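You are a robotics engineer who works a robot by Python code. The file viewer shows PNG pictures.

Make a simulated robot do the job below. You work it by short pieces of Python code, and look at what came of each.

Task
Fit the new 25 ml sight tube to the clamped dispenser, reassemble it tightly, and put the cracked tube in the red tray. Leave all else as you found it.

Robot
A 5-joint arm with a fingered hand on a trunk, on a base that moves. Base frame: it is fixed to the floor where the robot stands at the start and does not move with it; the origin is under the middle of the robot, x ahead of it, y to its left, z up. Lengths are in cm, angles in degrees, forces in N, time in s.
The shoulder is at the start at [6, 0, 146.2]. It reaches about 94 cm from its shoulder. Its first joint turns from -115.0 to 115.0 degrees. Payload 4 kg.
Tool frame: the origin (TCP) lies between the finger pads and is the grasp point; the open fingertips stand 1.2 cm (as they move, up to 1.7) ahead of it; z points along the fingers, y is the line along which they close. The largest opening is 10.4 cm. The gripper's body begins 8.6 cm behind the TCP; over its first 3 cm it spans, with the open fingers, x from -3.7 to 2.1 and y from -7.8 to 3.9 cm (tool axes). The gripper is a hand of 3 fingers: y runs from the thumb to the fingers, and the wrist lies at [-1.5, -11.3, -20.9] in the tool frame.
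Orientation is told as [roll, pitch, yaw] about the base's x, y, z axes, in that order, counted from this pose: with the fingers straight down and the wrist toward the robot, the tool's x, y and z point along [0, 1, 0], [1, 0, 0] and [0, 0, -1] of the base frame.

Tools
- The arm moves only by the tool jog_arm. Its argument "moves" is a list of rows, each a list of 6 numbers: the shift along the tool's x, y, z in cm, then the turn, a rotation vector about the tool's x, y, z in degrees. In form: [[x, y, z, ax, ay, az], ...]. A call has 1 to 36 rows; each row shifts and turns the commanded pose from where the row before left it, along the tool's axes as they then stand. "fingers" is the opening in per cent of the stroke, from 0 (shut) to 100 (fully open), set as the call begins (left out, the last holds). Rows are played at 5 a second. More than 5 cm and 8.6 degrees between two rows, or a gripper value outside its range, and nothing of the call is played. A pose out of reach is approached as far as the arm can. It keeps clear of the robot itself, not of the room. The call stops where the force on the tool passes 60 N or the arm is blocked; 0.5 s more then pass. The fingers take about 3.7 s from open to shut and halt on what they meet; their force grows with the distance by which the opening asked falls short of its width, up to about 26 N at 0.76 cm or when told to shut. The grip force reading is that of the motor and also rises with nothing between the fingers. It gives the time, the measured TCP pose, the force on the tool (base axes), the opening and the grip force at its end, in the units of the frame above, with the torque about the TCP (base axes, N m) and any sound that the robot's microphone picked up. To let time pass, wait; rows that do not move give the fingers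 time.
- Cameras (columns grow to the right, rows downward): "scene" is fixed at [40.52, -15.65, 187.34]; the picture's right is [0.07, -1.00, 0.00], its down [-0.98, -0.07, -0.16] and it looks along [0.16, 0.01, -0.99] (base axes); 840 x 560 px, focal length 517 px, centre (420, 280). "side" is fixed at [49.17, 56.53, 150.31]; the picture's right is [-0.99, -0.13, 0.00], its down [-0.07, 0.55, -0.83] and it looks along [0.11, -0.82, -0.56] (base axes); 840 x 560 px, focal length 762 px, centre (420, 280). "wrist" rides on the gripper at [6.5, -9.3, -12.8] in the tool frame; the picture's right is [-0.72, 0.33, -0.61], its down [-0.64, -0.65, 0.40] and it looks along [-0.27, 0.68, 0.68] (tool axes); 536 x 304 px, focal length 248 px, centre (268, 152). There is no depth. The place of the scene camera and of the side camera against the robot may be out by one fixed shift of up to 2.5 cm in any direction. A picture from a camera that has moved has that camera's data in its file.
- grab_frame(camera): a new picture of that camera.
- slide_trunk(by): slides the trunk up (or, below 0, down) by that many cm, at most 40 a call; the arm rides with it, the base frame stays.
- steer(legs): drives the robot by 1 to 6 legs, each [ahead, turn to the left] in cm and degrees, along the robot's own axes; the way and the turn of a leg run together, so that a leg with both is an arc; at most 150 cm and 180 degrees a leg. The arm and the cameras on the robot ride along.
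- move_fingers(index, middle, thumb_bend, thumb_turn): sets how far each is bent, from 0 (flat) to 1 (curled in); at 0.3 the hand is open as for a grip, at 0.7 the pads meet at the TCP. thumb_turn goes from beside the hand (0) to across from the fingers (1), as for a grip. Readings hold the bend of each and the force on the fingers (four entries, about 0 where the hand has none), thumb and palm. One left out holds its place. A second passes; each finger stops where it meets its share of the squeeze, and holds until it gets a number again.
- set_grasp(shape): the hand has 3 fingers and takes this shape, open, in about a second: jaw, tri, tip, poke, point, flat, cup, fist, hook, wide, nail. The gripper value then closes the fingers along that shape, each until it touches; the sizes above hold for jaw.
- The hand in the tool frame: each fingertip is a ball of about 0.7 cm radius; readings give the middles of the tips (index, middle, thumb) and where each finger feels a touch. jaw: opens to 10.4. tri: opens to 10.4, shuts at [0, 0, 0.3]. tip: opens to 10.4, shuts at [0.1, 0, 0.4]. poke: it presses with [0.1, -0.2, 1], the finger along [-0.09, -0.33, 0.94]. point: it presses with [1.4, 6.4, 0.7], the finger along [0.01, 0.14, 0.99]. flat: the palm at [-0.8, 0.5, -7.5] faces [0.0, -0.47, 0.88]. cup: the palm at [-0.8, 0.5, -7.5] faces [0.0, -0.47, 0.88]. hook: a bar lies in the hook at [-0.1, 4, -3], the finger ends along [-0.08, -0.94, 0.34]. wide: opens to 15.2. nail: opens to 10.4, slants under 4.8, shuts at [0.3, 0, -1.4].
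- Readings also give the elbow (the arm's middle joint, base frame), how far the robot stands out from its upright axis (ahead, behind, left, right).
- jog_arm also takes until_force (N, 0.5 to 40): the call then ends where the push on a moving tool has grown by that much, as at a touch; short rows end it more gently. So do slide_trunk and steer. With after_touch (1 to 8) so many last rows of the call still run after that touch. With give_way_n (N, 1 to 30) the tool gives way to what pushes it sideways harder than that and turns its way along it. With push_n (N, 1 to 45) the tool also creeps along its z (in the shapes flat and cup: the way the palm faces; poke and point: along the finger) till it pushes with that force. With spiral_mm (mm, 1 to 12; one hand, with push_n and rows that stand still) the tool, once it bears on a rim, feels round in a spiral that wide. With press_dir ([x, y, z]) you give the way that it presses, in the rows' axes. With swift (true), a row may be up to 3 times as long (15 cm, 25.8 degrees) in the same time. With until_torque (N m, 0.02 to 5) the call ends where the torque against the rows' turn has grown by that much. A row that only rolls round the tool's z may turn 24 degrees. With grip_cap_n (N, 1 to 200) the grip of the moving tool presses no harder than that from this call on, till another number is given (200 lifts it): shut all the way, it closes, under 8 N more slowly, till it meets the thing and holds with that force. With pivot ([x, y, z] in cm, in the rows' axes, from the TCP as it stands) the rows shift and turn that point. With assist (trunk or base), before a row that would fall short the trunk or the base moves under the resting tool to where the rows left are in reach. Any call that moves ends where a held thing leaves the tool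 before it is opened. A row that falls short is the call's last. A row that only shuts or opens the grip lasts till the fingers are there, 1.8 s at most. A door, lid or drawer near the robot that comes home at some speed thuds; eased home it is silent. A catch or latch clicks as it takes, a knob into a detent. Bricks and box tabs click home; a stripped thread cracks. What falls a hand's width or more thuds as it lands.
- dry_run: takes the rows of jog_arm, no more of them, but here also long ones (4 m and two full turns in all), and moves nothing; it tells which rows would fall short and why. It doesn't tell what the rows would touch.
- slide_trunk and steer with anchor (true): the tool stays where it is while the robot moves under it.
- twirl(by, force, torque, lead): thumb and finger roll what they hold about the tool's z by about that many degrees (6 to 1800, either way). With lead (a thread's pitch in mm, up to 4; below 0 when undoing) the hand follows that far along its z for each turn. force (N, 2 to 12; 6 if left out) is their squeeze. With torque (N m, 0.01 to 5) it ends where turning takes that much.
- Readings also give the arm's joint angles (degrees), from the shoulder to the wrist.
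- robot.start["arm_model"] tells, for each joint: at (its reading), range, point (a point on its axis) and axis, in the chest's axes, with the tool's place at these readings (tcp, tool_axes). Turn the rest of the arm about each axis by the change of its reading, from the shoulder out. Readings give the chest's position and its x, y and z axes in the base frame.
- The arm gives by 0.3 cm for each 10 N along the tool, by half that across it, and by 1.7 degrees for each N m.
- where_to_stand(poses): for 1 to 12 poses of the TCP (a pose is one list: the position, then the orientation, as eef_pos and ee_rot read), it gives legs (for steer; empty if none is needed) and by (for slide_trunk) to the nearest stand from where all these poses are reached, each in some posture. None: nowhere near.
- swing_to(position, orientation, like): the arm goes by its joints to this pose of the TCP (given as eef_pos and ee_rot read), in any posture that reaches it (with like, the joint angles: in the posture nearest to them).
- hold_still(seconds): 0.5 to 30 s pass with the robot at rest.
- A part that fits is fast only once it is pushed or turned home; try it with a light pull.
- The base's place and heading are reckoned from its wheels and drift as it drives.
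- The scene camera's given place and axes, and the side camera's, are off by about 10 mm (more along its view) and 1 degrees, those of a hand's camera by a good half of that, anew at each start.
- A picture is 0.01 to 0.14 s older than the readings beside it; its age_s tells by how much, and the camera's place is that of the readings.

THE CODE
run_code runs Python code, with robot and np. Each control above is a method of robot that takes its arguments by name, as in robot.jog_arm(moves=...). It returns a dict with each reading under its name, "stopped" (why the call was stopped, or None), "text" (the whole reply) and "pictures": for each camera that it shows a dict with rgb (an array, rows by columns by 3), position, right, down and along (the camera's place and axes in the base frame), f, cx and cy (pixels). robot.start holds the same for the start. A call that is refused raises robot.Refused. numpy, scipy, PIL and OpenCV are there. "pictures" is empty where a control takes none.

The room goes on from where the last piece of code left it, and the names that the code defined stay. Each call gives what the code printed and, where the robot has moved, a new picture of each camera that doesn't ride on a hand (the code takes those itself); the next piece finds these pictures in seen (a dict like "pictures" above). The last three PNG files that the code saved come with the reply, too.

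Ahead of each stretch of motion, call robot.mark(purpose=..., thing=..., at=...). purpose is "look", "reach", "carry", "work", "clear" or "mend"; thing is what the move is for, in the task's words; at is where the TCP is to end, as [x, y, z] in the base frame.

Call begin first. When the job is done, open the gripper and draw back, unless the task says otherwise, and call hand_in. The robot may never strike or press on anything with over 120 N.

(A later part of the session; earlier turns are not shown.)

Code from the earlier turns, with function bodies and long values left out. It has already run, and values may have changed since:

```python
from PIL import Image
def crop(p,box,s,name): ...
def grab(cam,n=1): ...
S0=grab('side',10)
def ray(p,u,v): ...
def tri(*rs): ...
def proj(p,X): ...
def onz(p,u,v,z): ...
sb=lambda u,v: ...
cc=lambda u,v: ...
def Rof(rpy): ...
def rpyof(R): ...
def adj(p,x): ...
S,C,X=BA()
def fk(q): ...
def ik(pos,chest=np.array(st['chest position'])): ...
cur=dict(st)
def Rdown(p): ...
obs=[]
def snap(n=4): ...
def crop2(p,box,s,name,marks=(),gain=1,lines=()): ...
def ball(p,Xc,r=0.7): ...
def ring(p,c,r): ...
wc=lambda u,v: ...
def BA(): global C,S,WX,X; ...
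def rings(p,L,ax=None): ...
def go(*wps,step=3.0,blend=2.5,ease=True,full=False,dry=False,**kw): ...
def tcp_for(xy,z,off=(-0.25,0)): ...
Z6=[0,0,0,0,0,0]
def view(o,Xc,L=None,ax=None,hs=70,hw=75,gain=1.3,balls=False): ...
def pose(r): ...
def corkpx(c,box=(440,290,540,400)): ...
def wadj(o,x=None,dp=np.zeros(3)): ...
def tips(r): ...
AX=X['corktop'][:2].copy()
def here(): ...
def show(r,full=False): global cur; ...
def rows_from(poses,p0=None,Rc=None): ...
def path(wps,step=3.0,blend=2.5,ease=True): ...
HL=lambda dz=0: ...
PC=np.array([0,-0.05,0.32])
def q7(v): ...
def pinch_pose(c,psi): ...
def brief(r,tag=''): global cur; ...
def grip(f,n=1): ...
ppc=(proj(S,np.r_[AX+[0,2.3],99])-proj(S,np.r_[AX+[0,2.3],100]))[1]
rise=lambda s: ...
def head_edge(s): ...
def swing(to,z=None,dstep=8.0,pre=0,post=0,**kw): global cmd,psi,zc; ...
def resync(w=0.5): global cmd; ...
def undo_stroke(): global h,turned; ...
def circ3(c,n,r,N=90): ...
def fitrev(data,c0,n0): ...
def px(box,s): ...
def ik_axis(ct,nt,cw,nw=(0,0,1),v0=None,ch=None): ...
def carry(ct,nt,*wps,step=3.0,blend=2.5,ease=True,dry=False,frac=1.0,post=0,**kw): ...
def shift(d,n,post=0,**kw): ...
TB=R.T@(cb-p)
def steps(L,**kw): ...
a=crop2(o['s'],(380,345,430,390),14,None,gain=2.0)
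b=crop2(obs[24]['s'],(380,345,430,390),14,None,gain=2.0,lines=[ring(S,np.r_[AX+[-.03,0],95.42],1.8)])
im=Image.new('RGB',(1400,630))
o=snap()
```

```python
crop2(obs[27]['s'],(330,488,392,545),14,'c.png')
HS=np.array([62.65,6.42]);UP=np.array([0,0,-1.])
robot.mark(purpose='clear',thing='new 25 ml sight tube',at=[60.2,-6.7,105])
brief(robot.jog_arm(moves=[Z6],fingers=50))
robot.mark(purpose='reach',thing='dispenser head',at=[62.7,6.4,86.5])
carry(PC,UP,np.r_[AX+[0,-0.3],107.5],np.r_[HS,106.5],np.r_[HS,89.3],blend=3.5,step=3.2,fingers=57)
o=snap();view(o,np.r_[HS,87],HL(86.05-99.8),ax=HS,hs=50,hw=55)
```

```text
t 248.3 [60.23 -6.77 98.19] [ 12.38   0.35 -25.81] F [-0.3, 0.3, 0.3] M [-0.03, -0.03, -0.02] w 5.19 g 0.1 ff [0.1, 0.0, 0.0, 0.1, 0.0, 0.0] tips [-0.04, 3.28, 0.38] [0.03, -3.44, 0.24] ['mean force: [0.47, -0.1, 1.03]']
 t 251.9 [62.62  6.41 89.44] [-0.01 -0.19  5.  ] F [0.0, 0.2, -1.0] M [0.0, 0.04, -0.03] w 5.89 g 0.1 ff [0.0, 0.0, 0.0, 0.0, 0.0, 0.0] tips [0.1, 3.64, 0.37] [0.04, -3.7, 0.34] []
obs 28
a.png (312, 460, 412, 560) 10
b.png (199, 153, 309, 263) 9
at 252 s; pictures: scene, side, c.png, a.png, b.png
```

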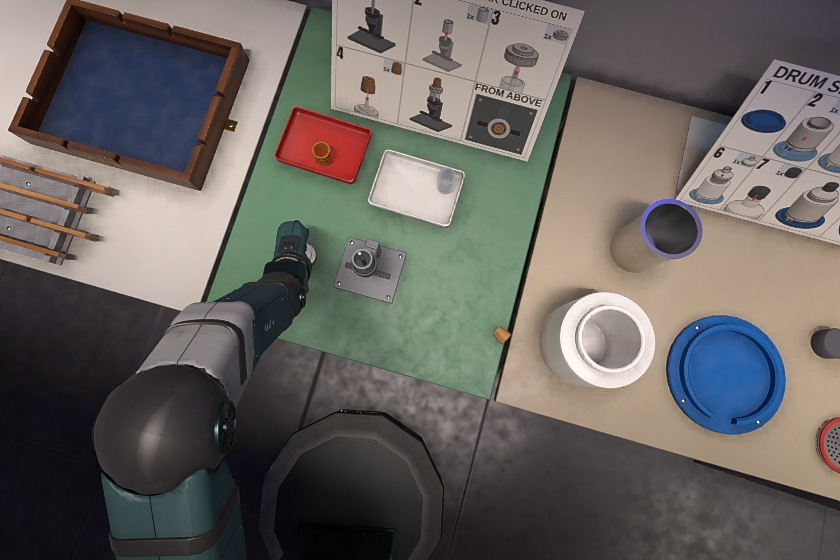

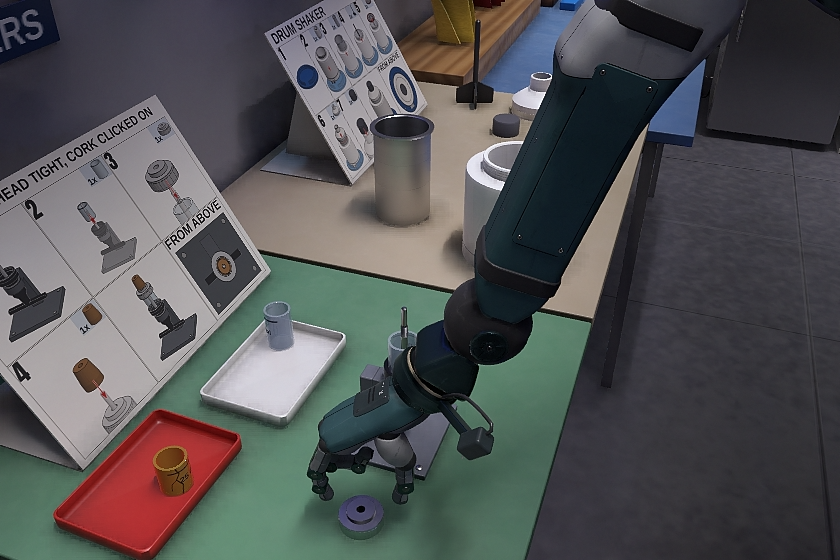

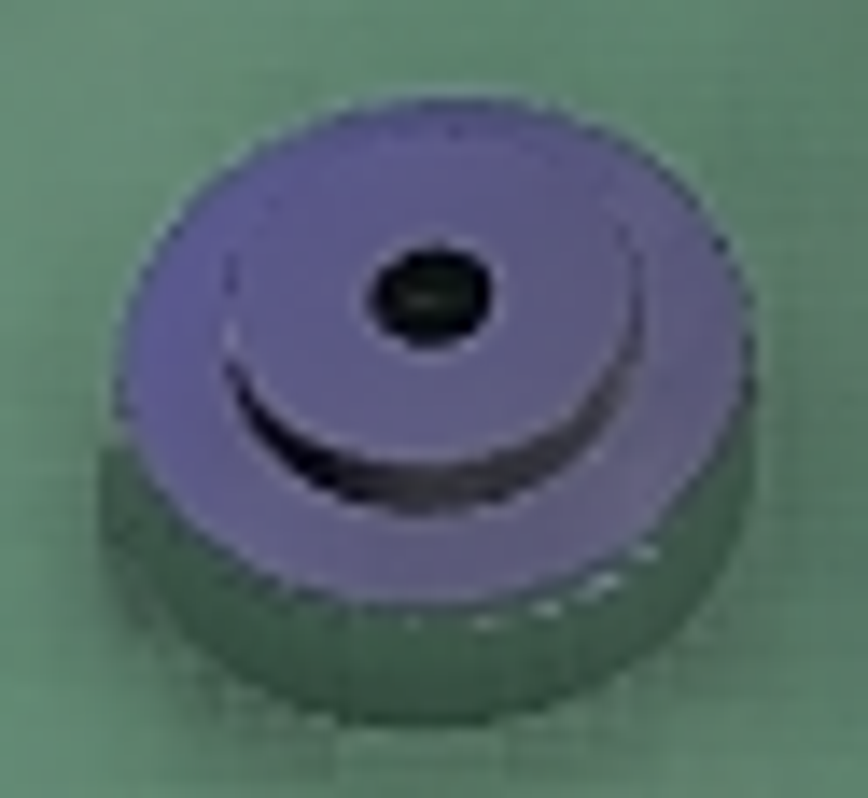

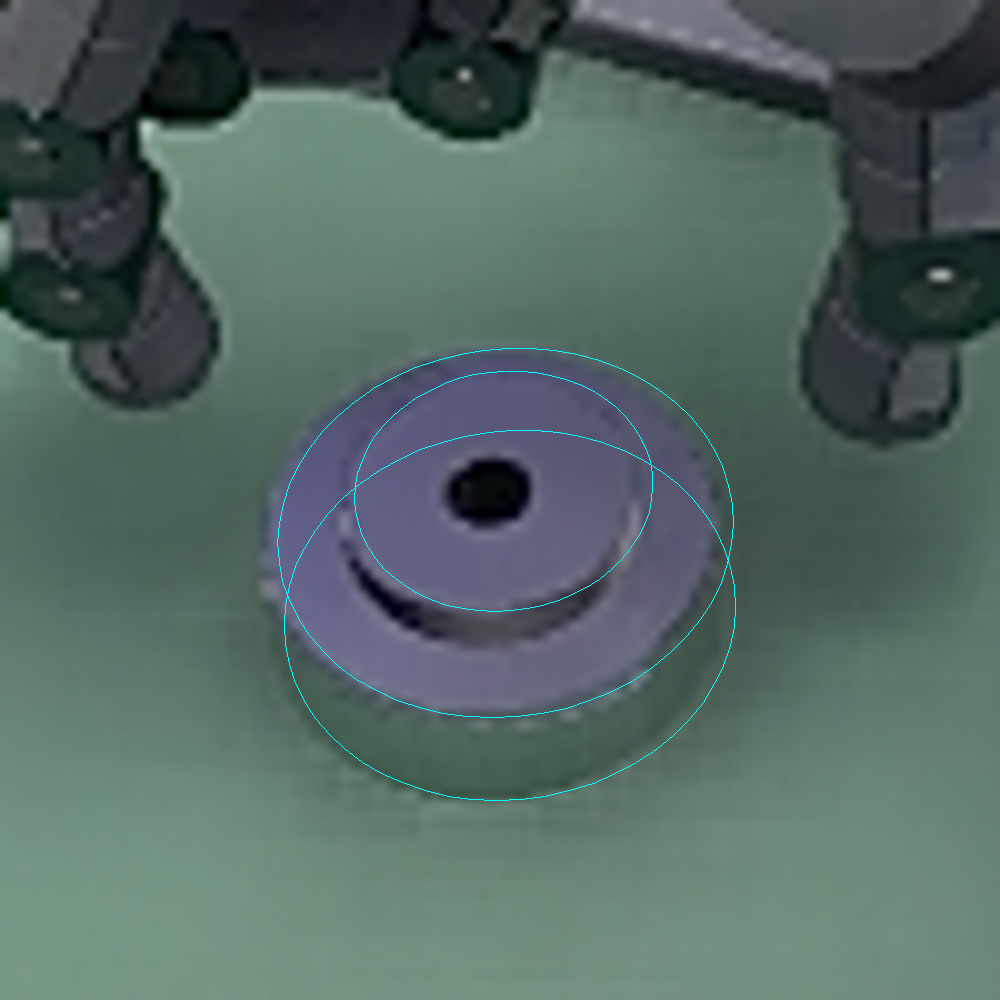

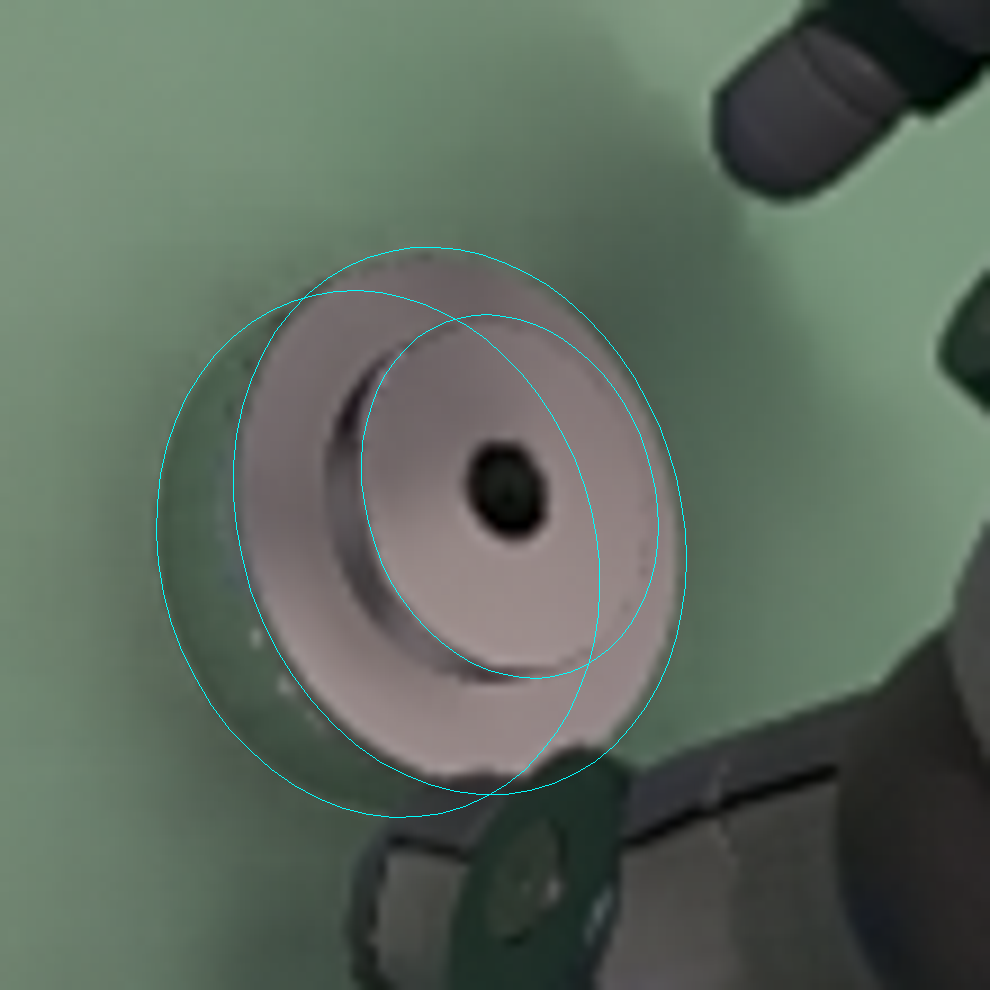

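```python
hc,e=tri(ray(S,312+48.8,460+49.1),ray(wadj(obs[28]),199+508/9,153+490/9));print(hc,e)
zg=hc[2]-1.23+0.17
carry(PC,UP,np.r_[hc[:2],zg],step=0.9,until_force=3)
r=grip(7,3)
o=snap();view(o,np.r_[HS,87],HL(hc[2]-101.03),ax=hc[:2],hs=50,hw=60,balls=True)
```

```text
[62.81  6.34 87.04] [np.float64(0.06124899391575026), np.float64(0.06124899391572914)]
 t 253.7 [62.89  6.43 86.41] [-0.01  0.31  5.  ] F [-0.6, -0.6, 0.2] M [-0.01, 0.0, -0.01] w 5.89 g 0.0 ff [0.0, 0.1, 0.0, 0.0, 0.0, 0.0] tips [0.1, 3.64, 0.37] [0.04, -3.7, 0.34] []
grip t 255.6 [62.89  6.43 86.41] [-0.01  0.31  5.  ] F [-0.1, -0.4, 0.6] M [0.01, 0.01, 0.01] w 3.95 g 7.1 ff [6.6, 0.0, 0.0, 0.0, 6.5, 0.1] tips [0.01, 2.58, 0.41] [-0.03, -2.9, 0.33] ['mean force: [0.04, -0.19, 0.05]', 'touch: [[0.02, 2.2, 0.36], -, [-0.13, -2.33, 0.31]]']
obs 29
a.png (312, 460, 412, 560) 10
b.png (219, 140, 339, 260) 8
at 256 s; pictures: scene, side, a.png, b.png
```

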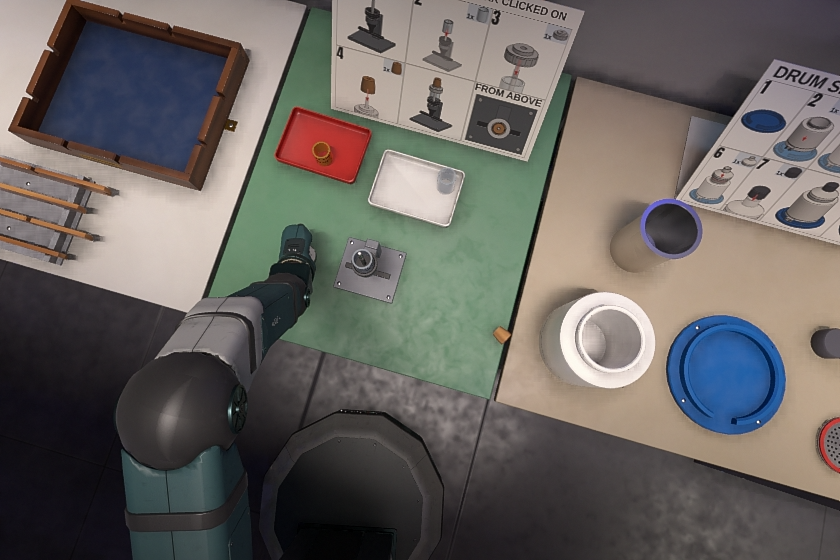

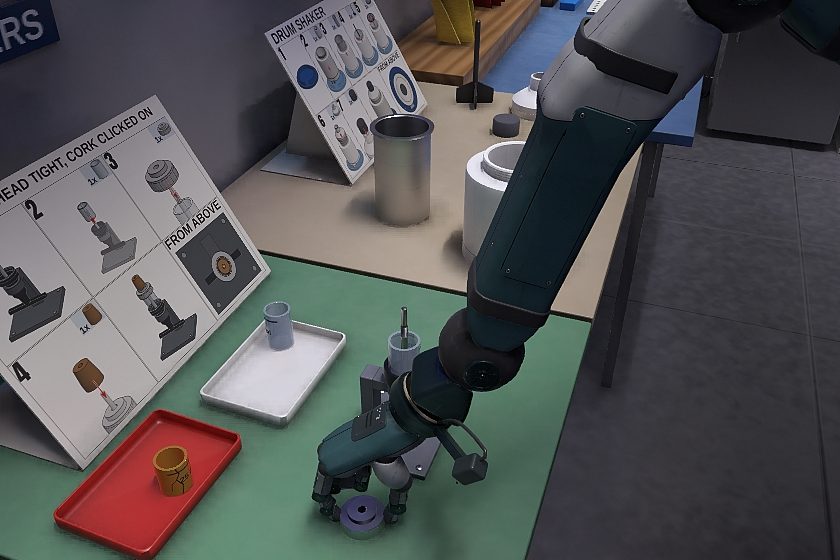

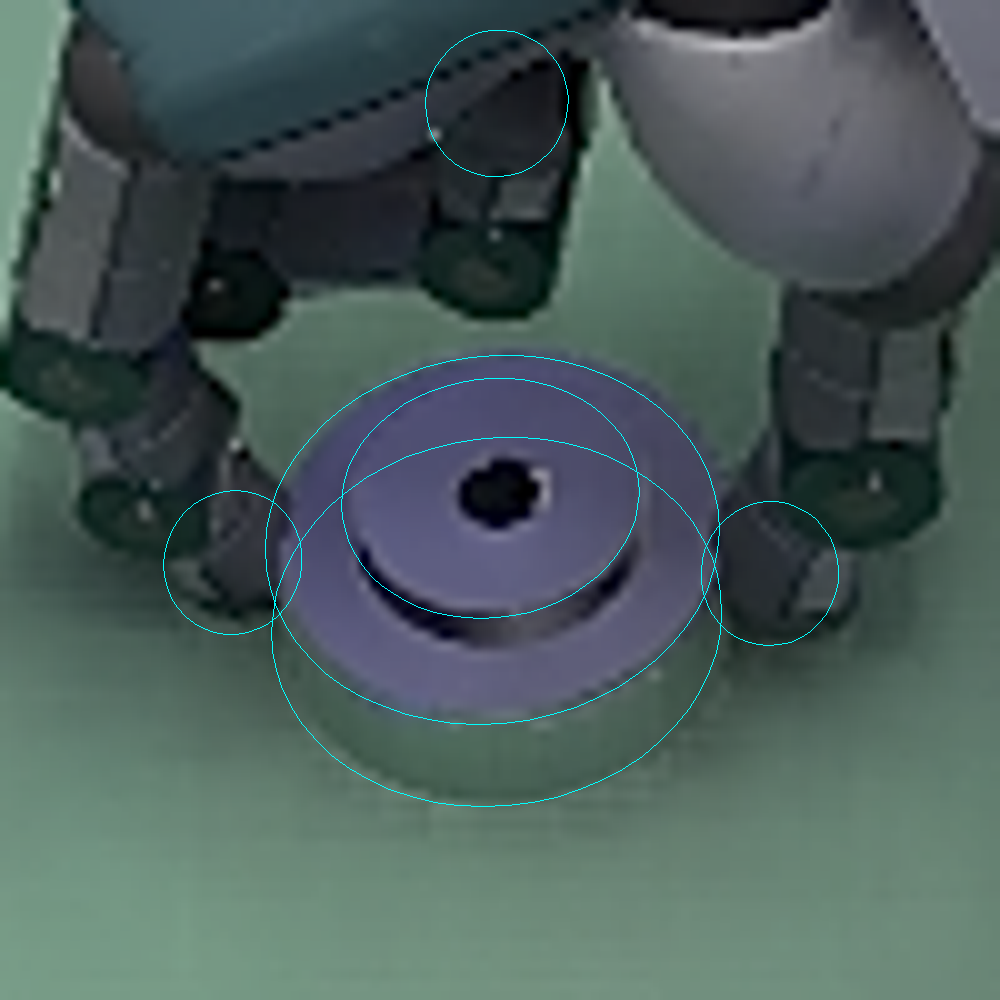

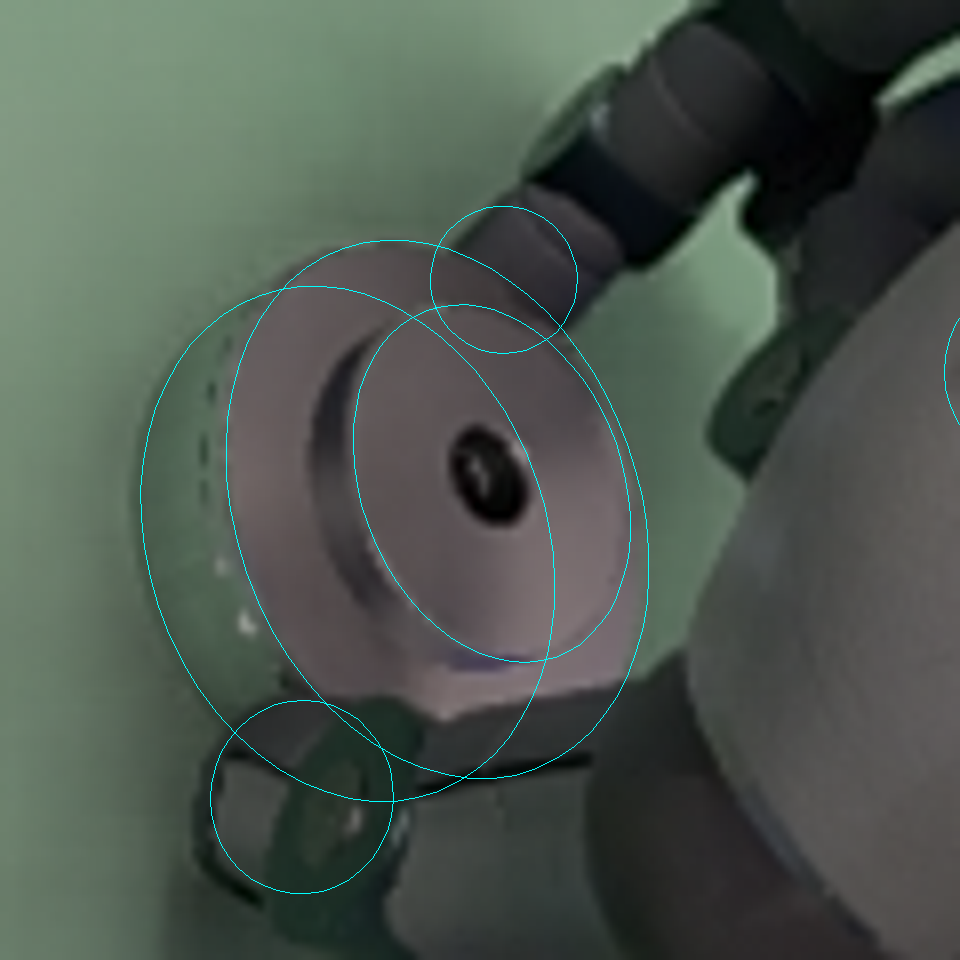

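```python
robot.mark(purpose='carry',thing='dispenser head',at=[60.3,-6.5,100.9])
brief(robot.slide_trunk(by=16.5))
HC=np.array([0,-0.17,0.55])
carry(HC,UP,np.r_[HS+[-0.5,-2.5],106],np.r_[AX,106],np.r_[AX,104.4],blend=2,step=2.4)
o=snap();hz=(here()+pose(cur)[1]@HC);print(hz);view(o,np.r_[AX,103.5],HL(hz[2]-99.8),hs=45,hw=55)
```

```text
t 258.3 [ 62.95   6.49 102.7 ] [-0.01  0.32  5.  ] F [-0.9, -0.8, 0.2] M [-0.01, 0.02, -0.01] w 3.91 g 7.3 ff [6.6, 0.0, 0.1, 0.0, 6.6, 0.0] tips [0.01, 2.58, 0.41] [0.04, -3.03, 0.29] ['touch: [[0.0, 2.06, 0.35], -, [-0.15, -2.39, 0.27]]']
 t 260.7 [ 60.37  -6.53 104.97] [-0.01 -0.09 -8.4 ] F [0.0, -0.4, -0.4] M [0.02, 0.0, 0.0] w 3.91 g 7.0 ff [6.7, 0.0, 0.0, 0.0, 6.7, 0.0] tips [0.01, 2.58, 0.41] [0.04, -3.03, 0.29] ['touch: [[-0.03, 2.1, 0.49], -, [-0.09, -2.43, 0.29]]']
obs 30
[ 60.2   -6.5  104.42]
a.png (359, 261, 449, 351) 11
b.png (206, 151, 316, 261) 9
at 261 s; pictures: scene, side, a.png, b.png
```

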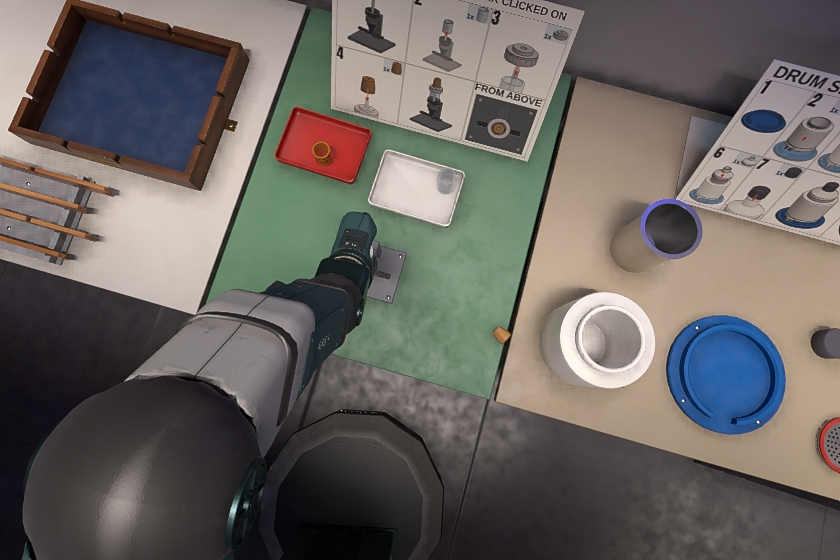

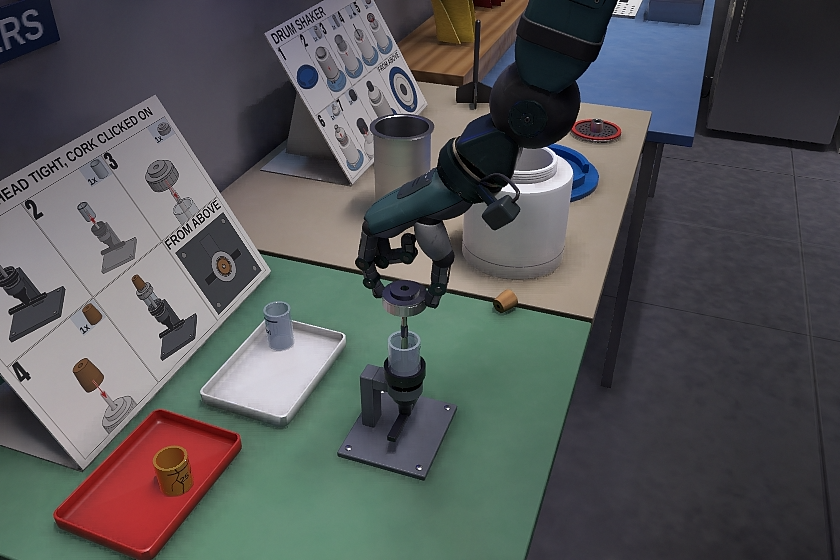

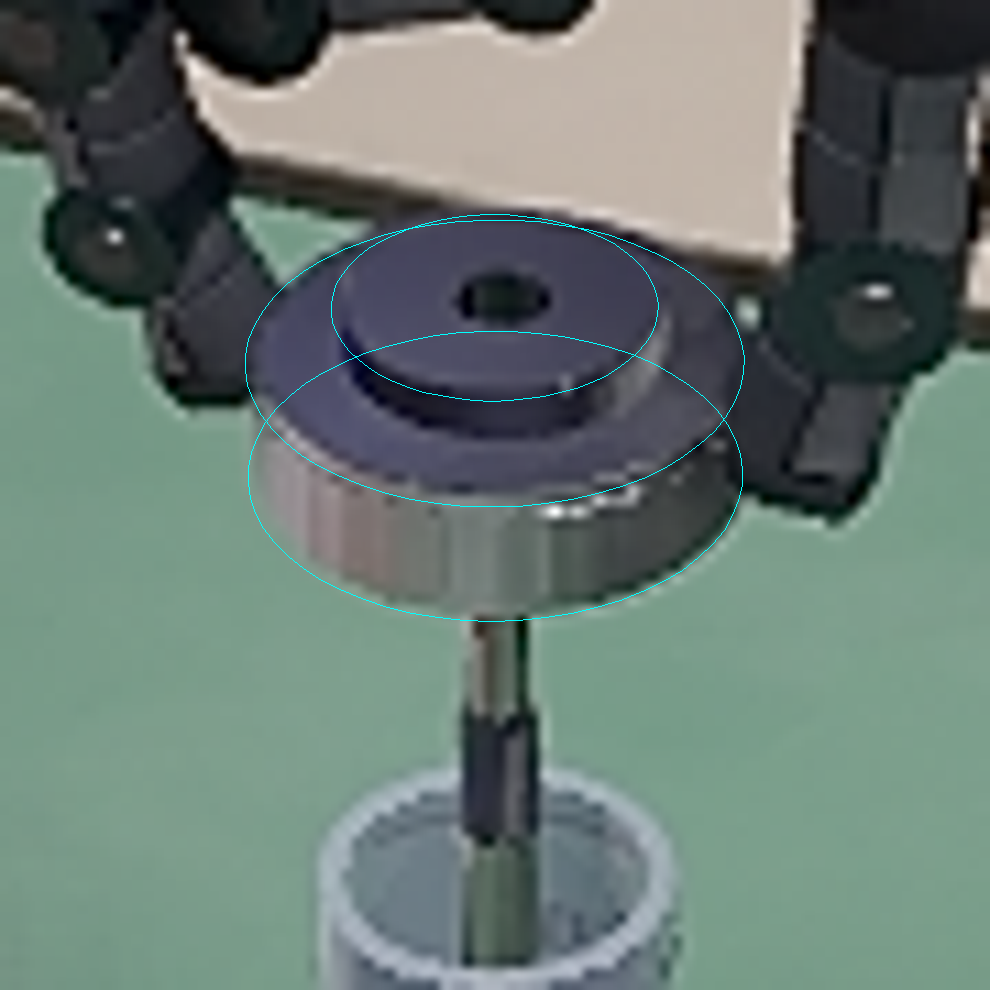

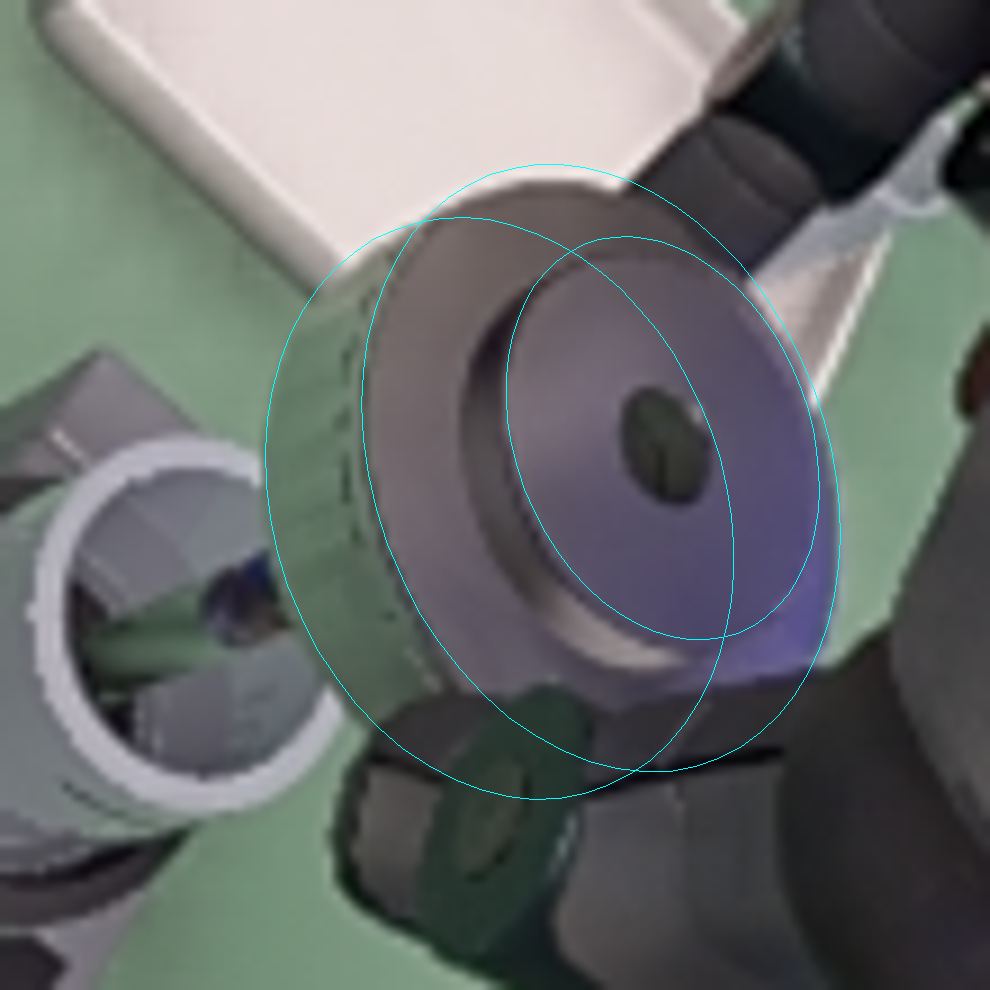

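```python
hc,e=tri(ray(S,359+504/11,261+296/11),ray(wadj(obs[30]),206+665/9,151+446/9));print(hc,e)
d=np.r_[AX+[0,-0.01]-hc[:2],-0.2];print(d)
steps([d]+[(0,0,-0.3)]*15,until_force=2.5)
o=snap();hz=(here()+pose(cur)[1]@HC);print(hz,rise(o['s']));view(o,np.r_[AX,hz[2]],HL(hz[2]-99.8),hs=45,hw=55)
```

```text
[ 60.13  -6.46 105.73] [np.float64(0.059520159099584295), np.float64(0.05952015909959576)]
[ 0.13 -0.04 -0.2 ]
 t 263.7 [ 60.48  -6.54 102.06] [-0.  -0.1 -8.4] F [-1.4, -0.2, -1.0] M [0.01, 0.01, 0.01] w 3.98 g 7.1 ff [5.8, 0.1, 0.0, 0.1, 7.2, 0.0] tips [0.03, 2.49, 0.37] [0.04, -3.03, 0.29] ['touch: [[0.0, 2.0, 0.51], -, [-0.08, -2.41, 0.24]]', "stopped in row 12: the force on the tool changed by as much as was asked; the commanded pose now lies on the row's line, as far along as the tool got"]
obs 31
Traceback (most recent call last):
  File "code46", line 5, in <module>
    o=snap();hz=(here()+pose(cur)[1]@HC);print(hz,rise(o['s']));view(o,np.r_[AX,hz[2]],HL(hz[2]-99.8),hs=45,hw=55)
                                                  ~~~~^^^^^^^^
  File "code22", line 10, in <lambda>
    rise=lambda s:(e0-head_edge(s))/ppc
                      ~~~~~~~~~^^^
  File "code23", line 9, in head_edge
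    return 325+k+(0.5*ref-y[k])/(y[k+1]-y[k])
                                 ~^^^^^
IndexError: index 35 is out of bounds for axis 0 with size 35
at 264 s; pictures: scene, side
```

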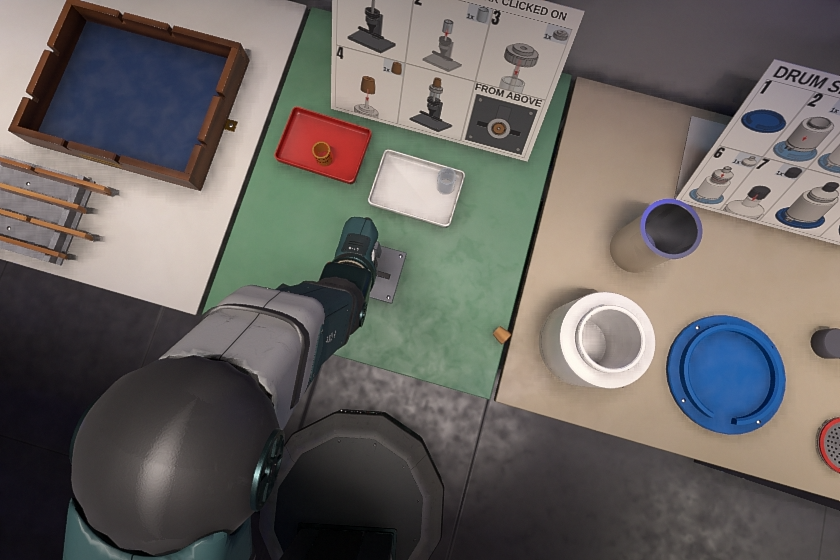

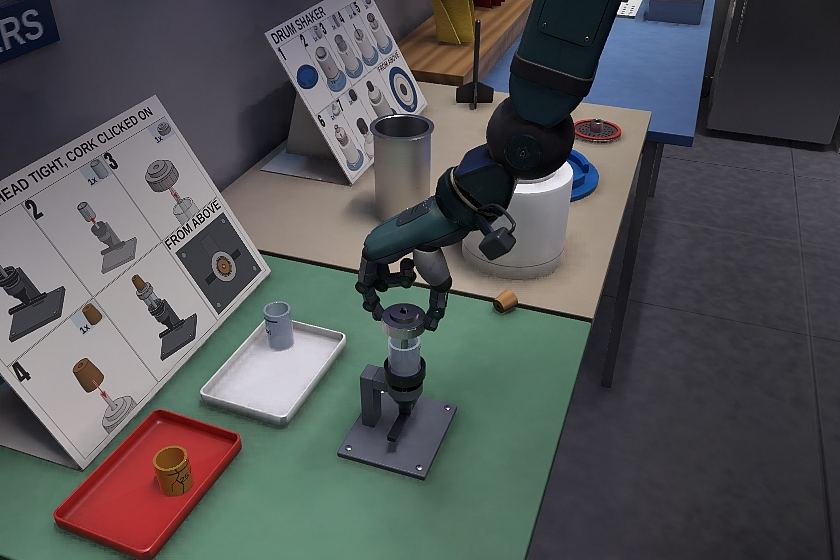

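```python
print(hz);view(o,np.r_[AX,hz[2]],HL(hz[2]-99.8+0.08),hs=45,hw=55)
```

```text
[ 60.31  -6.51 101.51]
a.png (359, 276, 449, 366) 11
b.png (213, 149, 323, 259) 9
at 264 s; pictures: a.png, b.png
```

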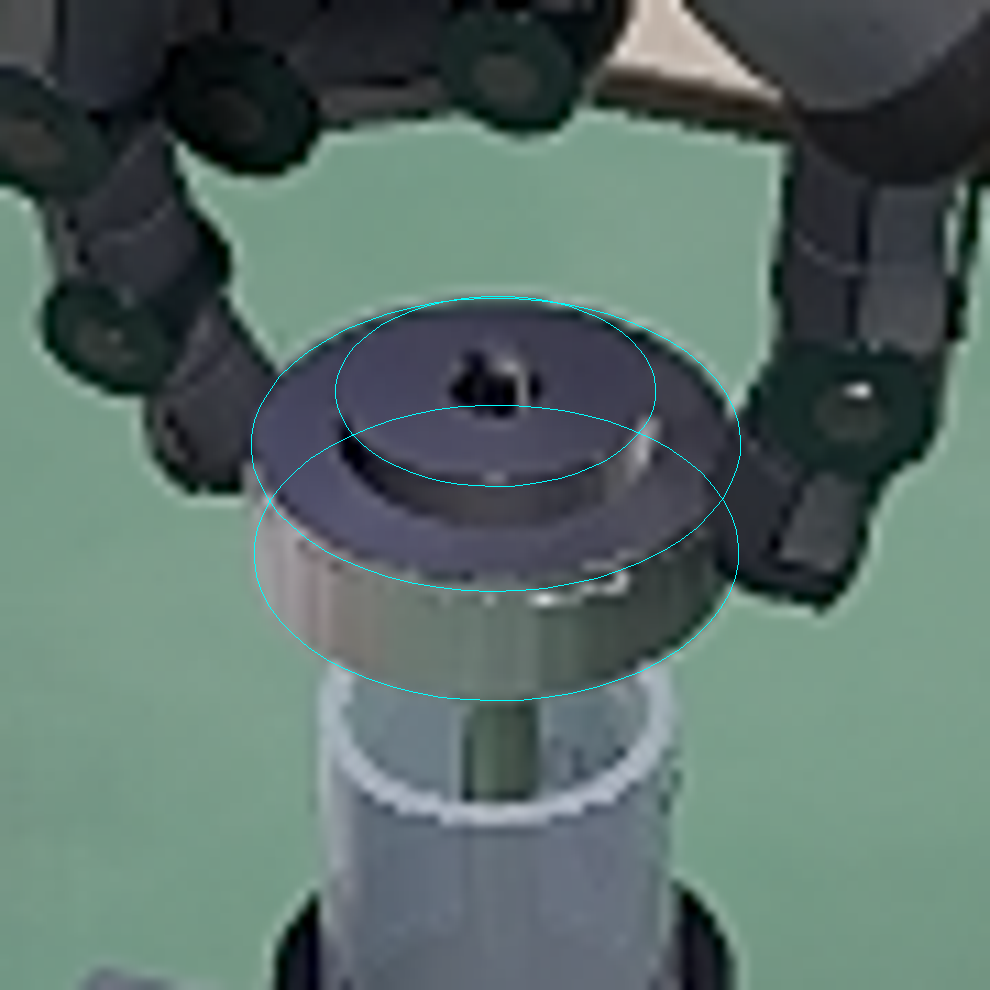

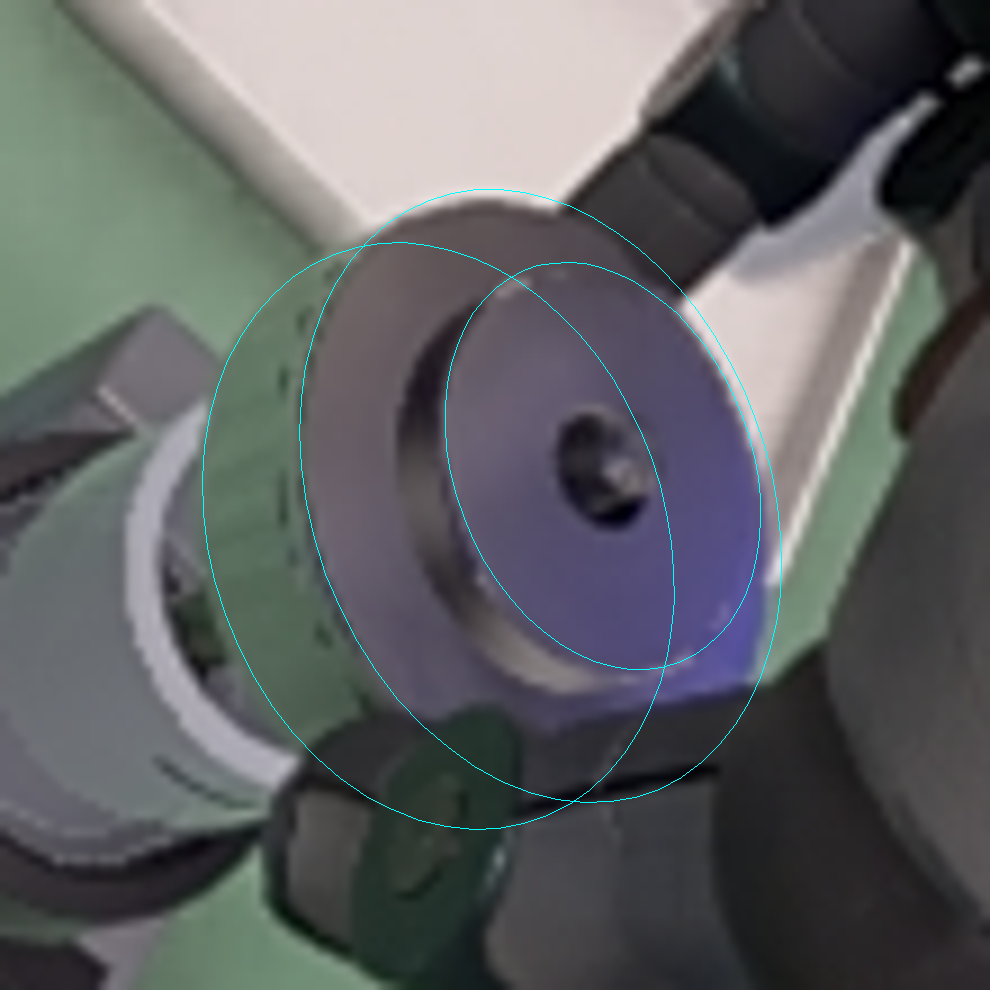

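```python
steps([(-0.06,0.0,-0.05)]+[(0,0,-0.2)]*9,until_force=4)
o=snap();hz=(here()+pose(cur)[1]@HC);print(hz);view(o,np.r_[AX,hz[2]],HL(hz[2]-99.8+0.08),hs=45,hw=55)
```

```text
t 266.0 [ 60.63  -6.49 100.93] [-0.03 -0.1  -8.39] F [0.6, 2.8, -0.1] M [0.04, 0.07, 0.01] w 3.85 g 7.0 ff [6.5, 0.1, 0.0, 0.1, 7.5, 0.0] tips [0.03, 2.49, 0.37] [-0.11, -2.96, 0.29] ['touch: [[0.04, 2.1, 0.41], -, [-0.07, -2.38, 0.31]]', "stopped in row 9: the force on the tool changed by as much as was asked; the commanded pose now lies on the row's line, as far along as the tool got"]
obs 32
[ 60.46  -6.47 100.38]
a.png (359, 285, 449, 375) 11
b.png (213, 152, 323, 262) 9
at 266 s; pictures: scene, side, a.png, b.png
```

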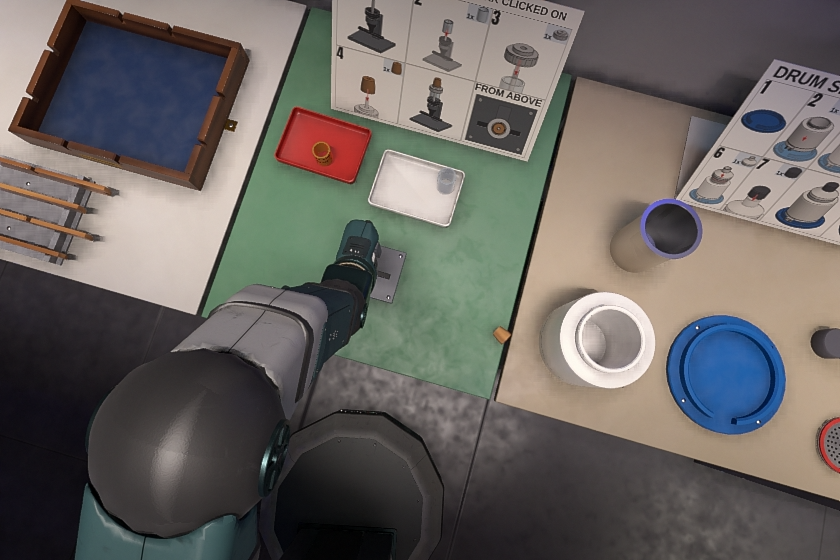

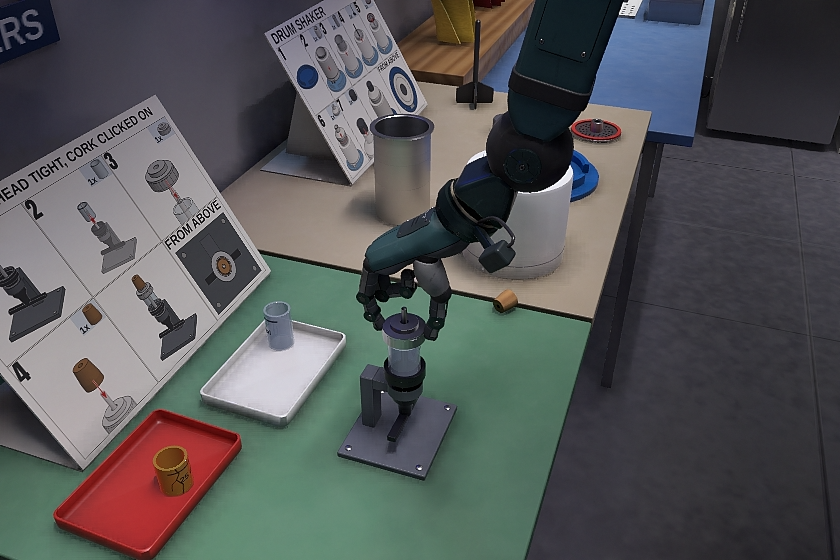

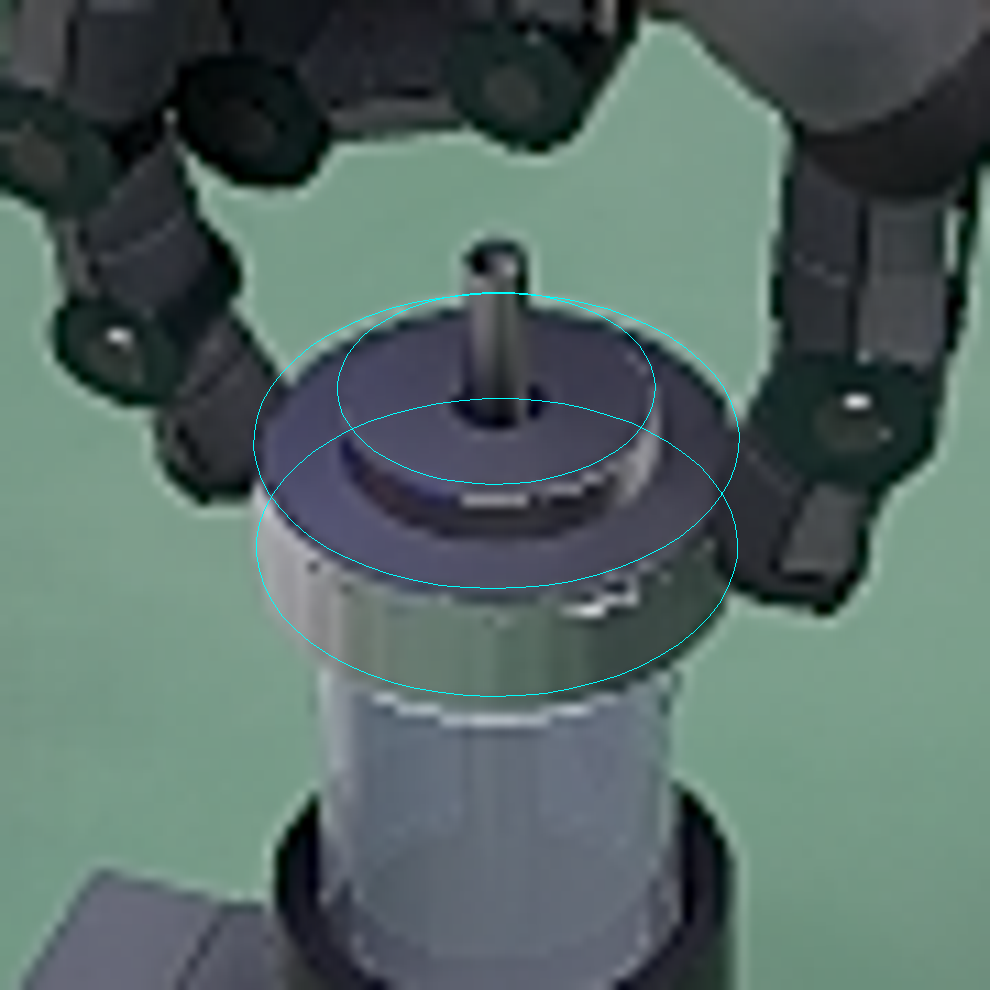

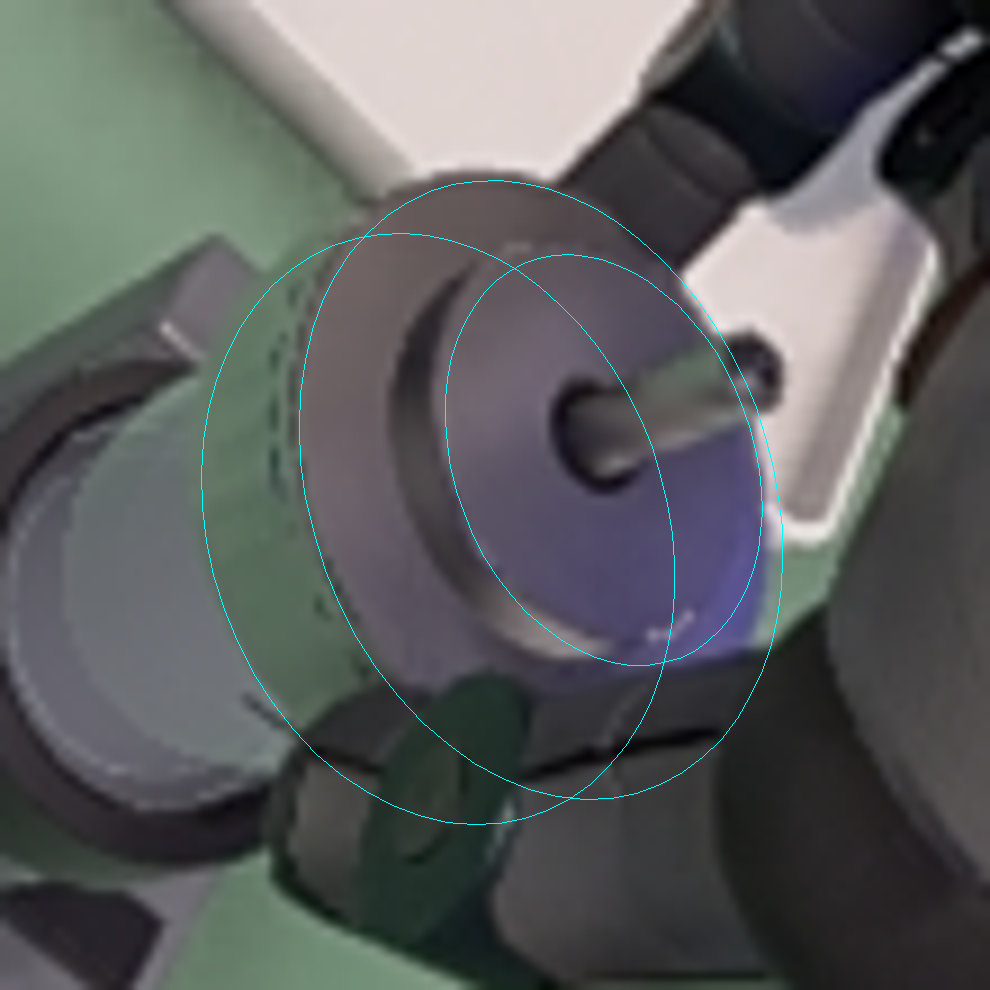

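```python
def top_edge(s):
    a=np.asarray(s['rgb'],float)[333:349,399:407].mean(1)[:,1]
    d=np.diff(a);k=int(np.argmax(np.convolve(d,[1,1],'same')));w=np.clip(d[max(k-2,0):k+2],0,None)
    return 333+1+np.sum(w*np.arange(max(k-2,0),max(k-2,0)+len(w)))/w.sum()
t0=top_edge(S0);rise=lambda s:(t0-top_edge(s))/ppc
print([(i,round(float(rise(obs[i]['s'])),2)) for i in (5,6,7,9,10,11,12,13,14,32)])
robot.mark(purpose='work',thing='dispenser head',at=[60.3,-6.5,100.2])
steps([(0,0.04,-0.12),(0,0,0),(0,0,0)])
r=show(robot.twirl(by=28,force=6))
o=snap();h=rise(o['s']);print(h);view(o,np.r_[AX,100.4],HL(0.5),hs=45,hw=55)
```

```text
[(5, -0.01), (6, -0.01), (7, -0.01), (9, -0.65), (10, -0.67), (11, -0.62), (12, -0.52), (13, -0.41), (14, -0.28), (32, -0.26)]
 t 266.6 [ 60.63  -6.5  100.89] [-0.03 -0.11 -8.39] F [-1.4, 4.0, 2.5] M [0.06, 0.06, -0.02] w 3.85 g 6.9 ff [6.4, 0.1, 0.0, 0.1, 7.8, 0.0] tips [0.03, 2.49, 0.37] [0.01, -2.99, 0.27] ['mean force: [-0.06, 3.65, 2.15]', 'touch: [[0.15, 2.11, 0.34], -, [-0.12, -2.4, 0.3]]']
FK [ 60.55  -6.5  100.89] [-0.   -0.19 -8.39] | clock: 271.6 | eef_pos: [60.46, -6.62, 100.72] | ee_rot: [0.0, -0.2, -8.4] | ft_force: [-0.6, 0.3, -0.4] | moment: [-0.01, 0.0, 0.02] | width: 3.99 | gripper_force: 0.1 | bend: [0.53, 0.96, 0.58, 1.0] | finger forces: [0.0, 0.1, 0.1, 0.0, 0.0, 0.0] | fingertips: [[0.8, 2.82, 0.34], [-0.83, -0.26, -5.12], [-0.8, -3.12, 0.47]] | joint angles: [8.4, 64.5, 0.0, 103.2, 0.0, -24.9, 0.0] | chest position: [0.06, 0.02, 144.39] | fingers rolled: 26.0 | strokes: 2
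obs 33
-0.2699193883372966
a.png (359, 285, 449, 375) 11
b.png (214, 150, 324, 260) 9
at 272 s; pictures: scene, side, a.png, b.png
```

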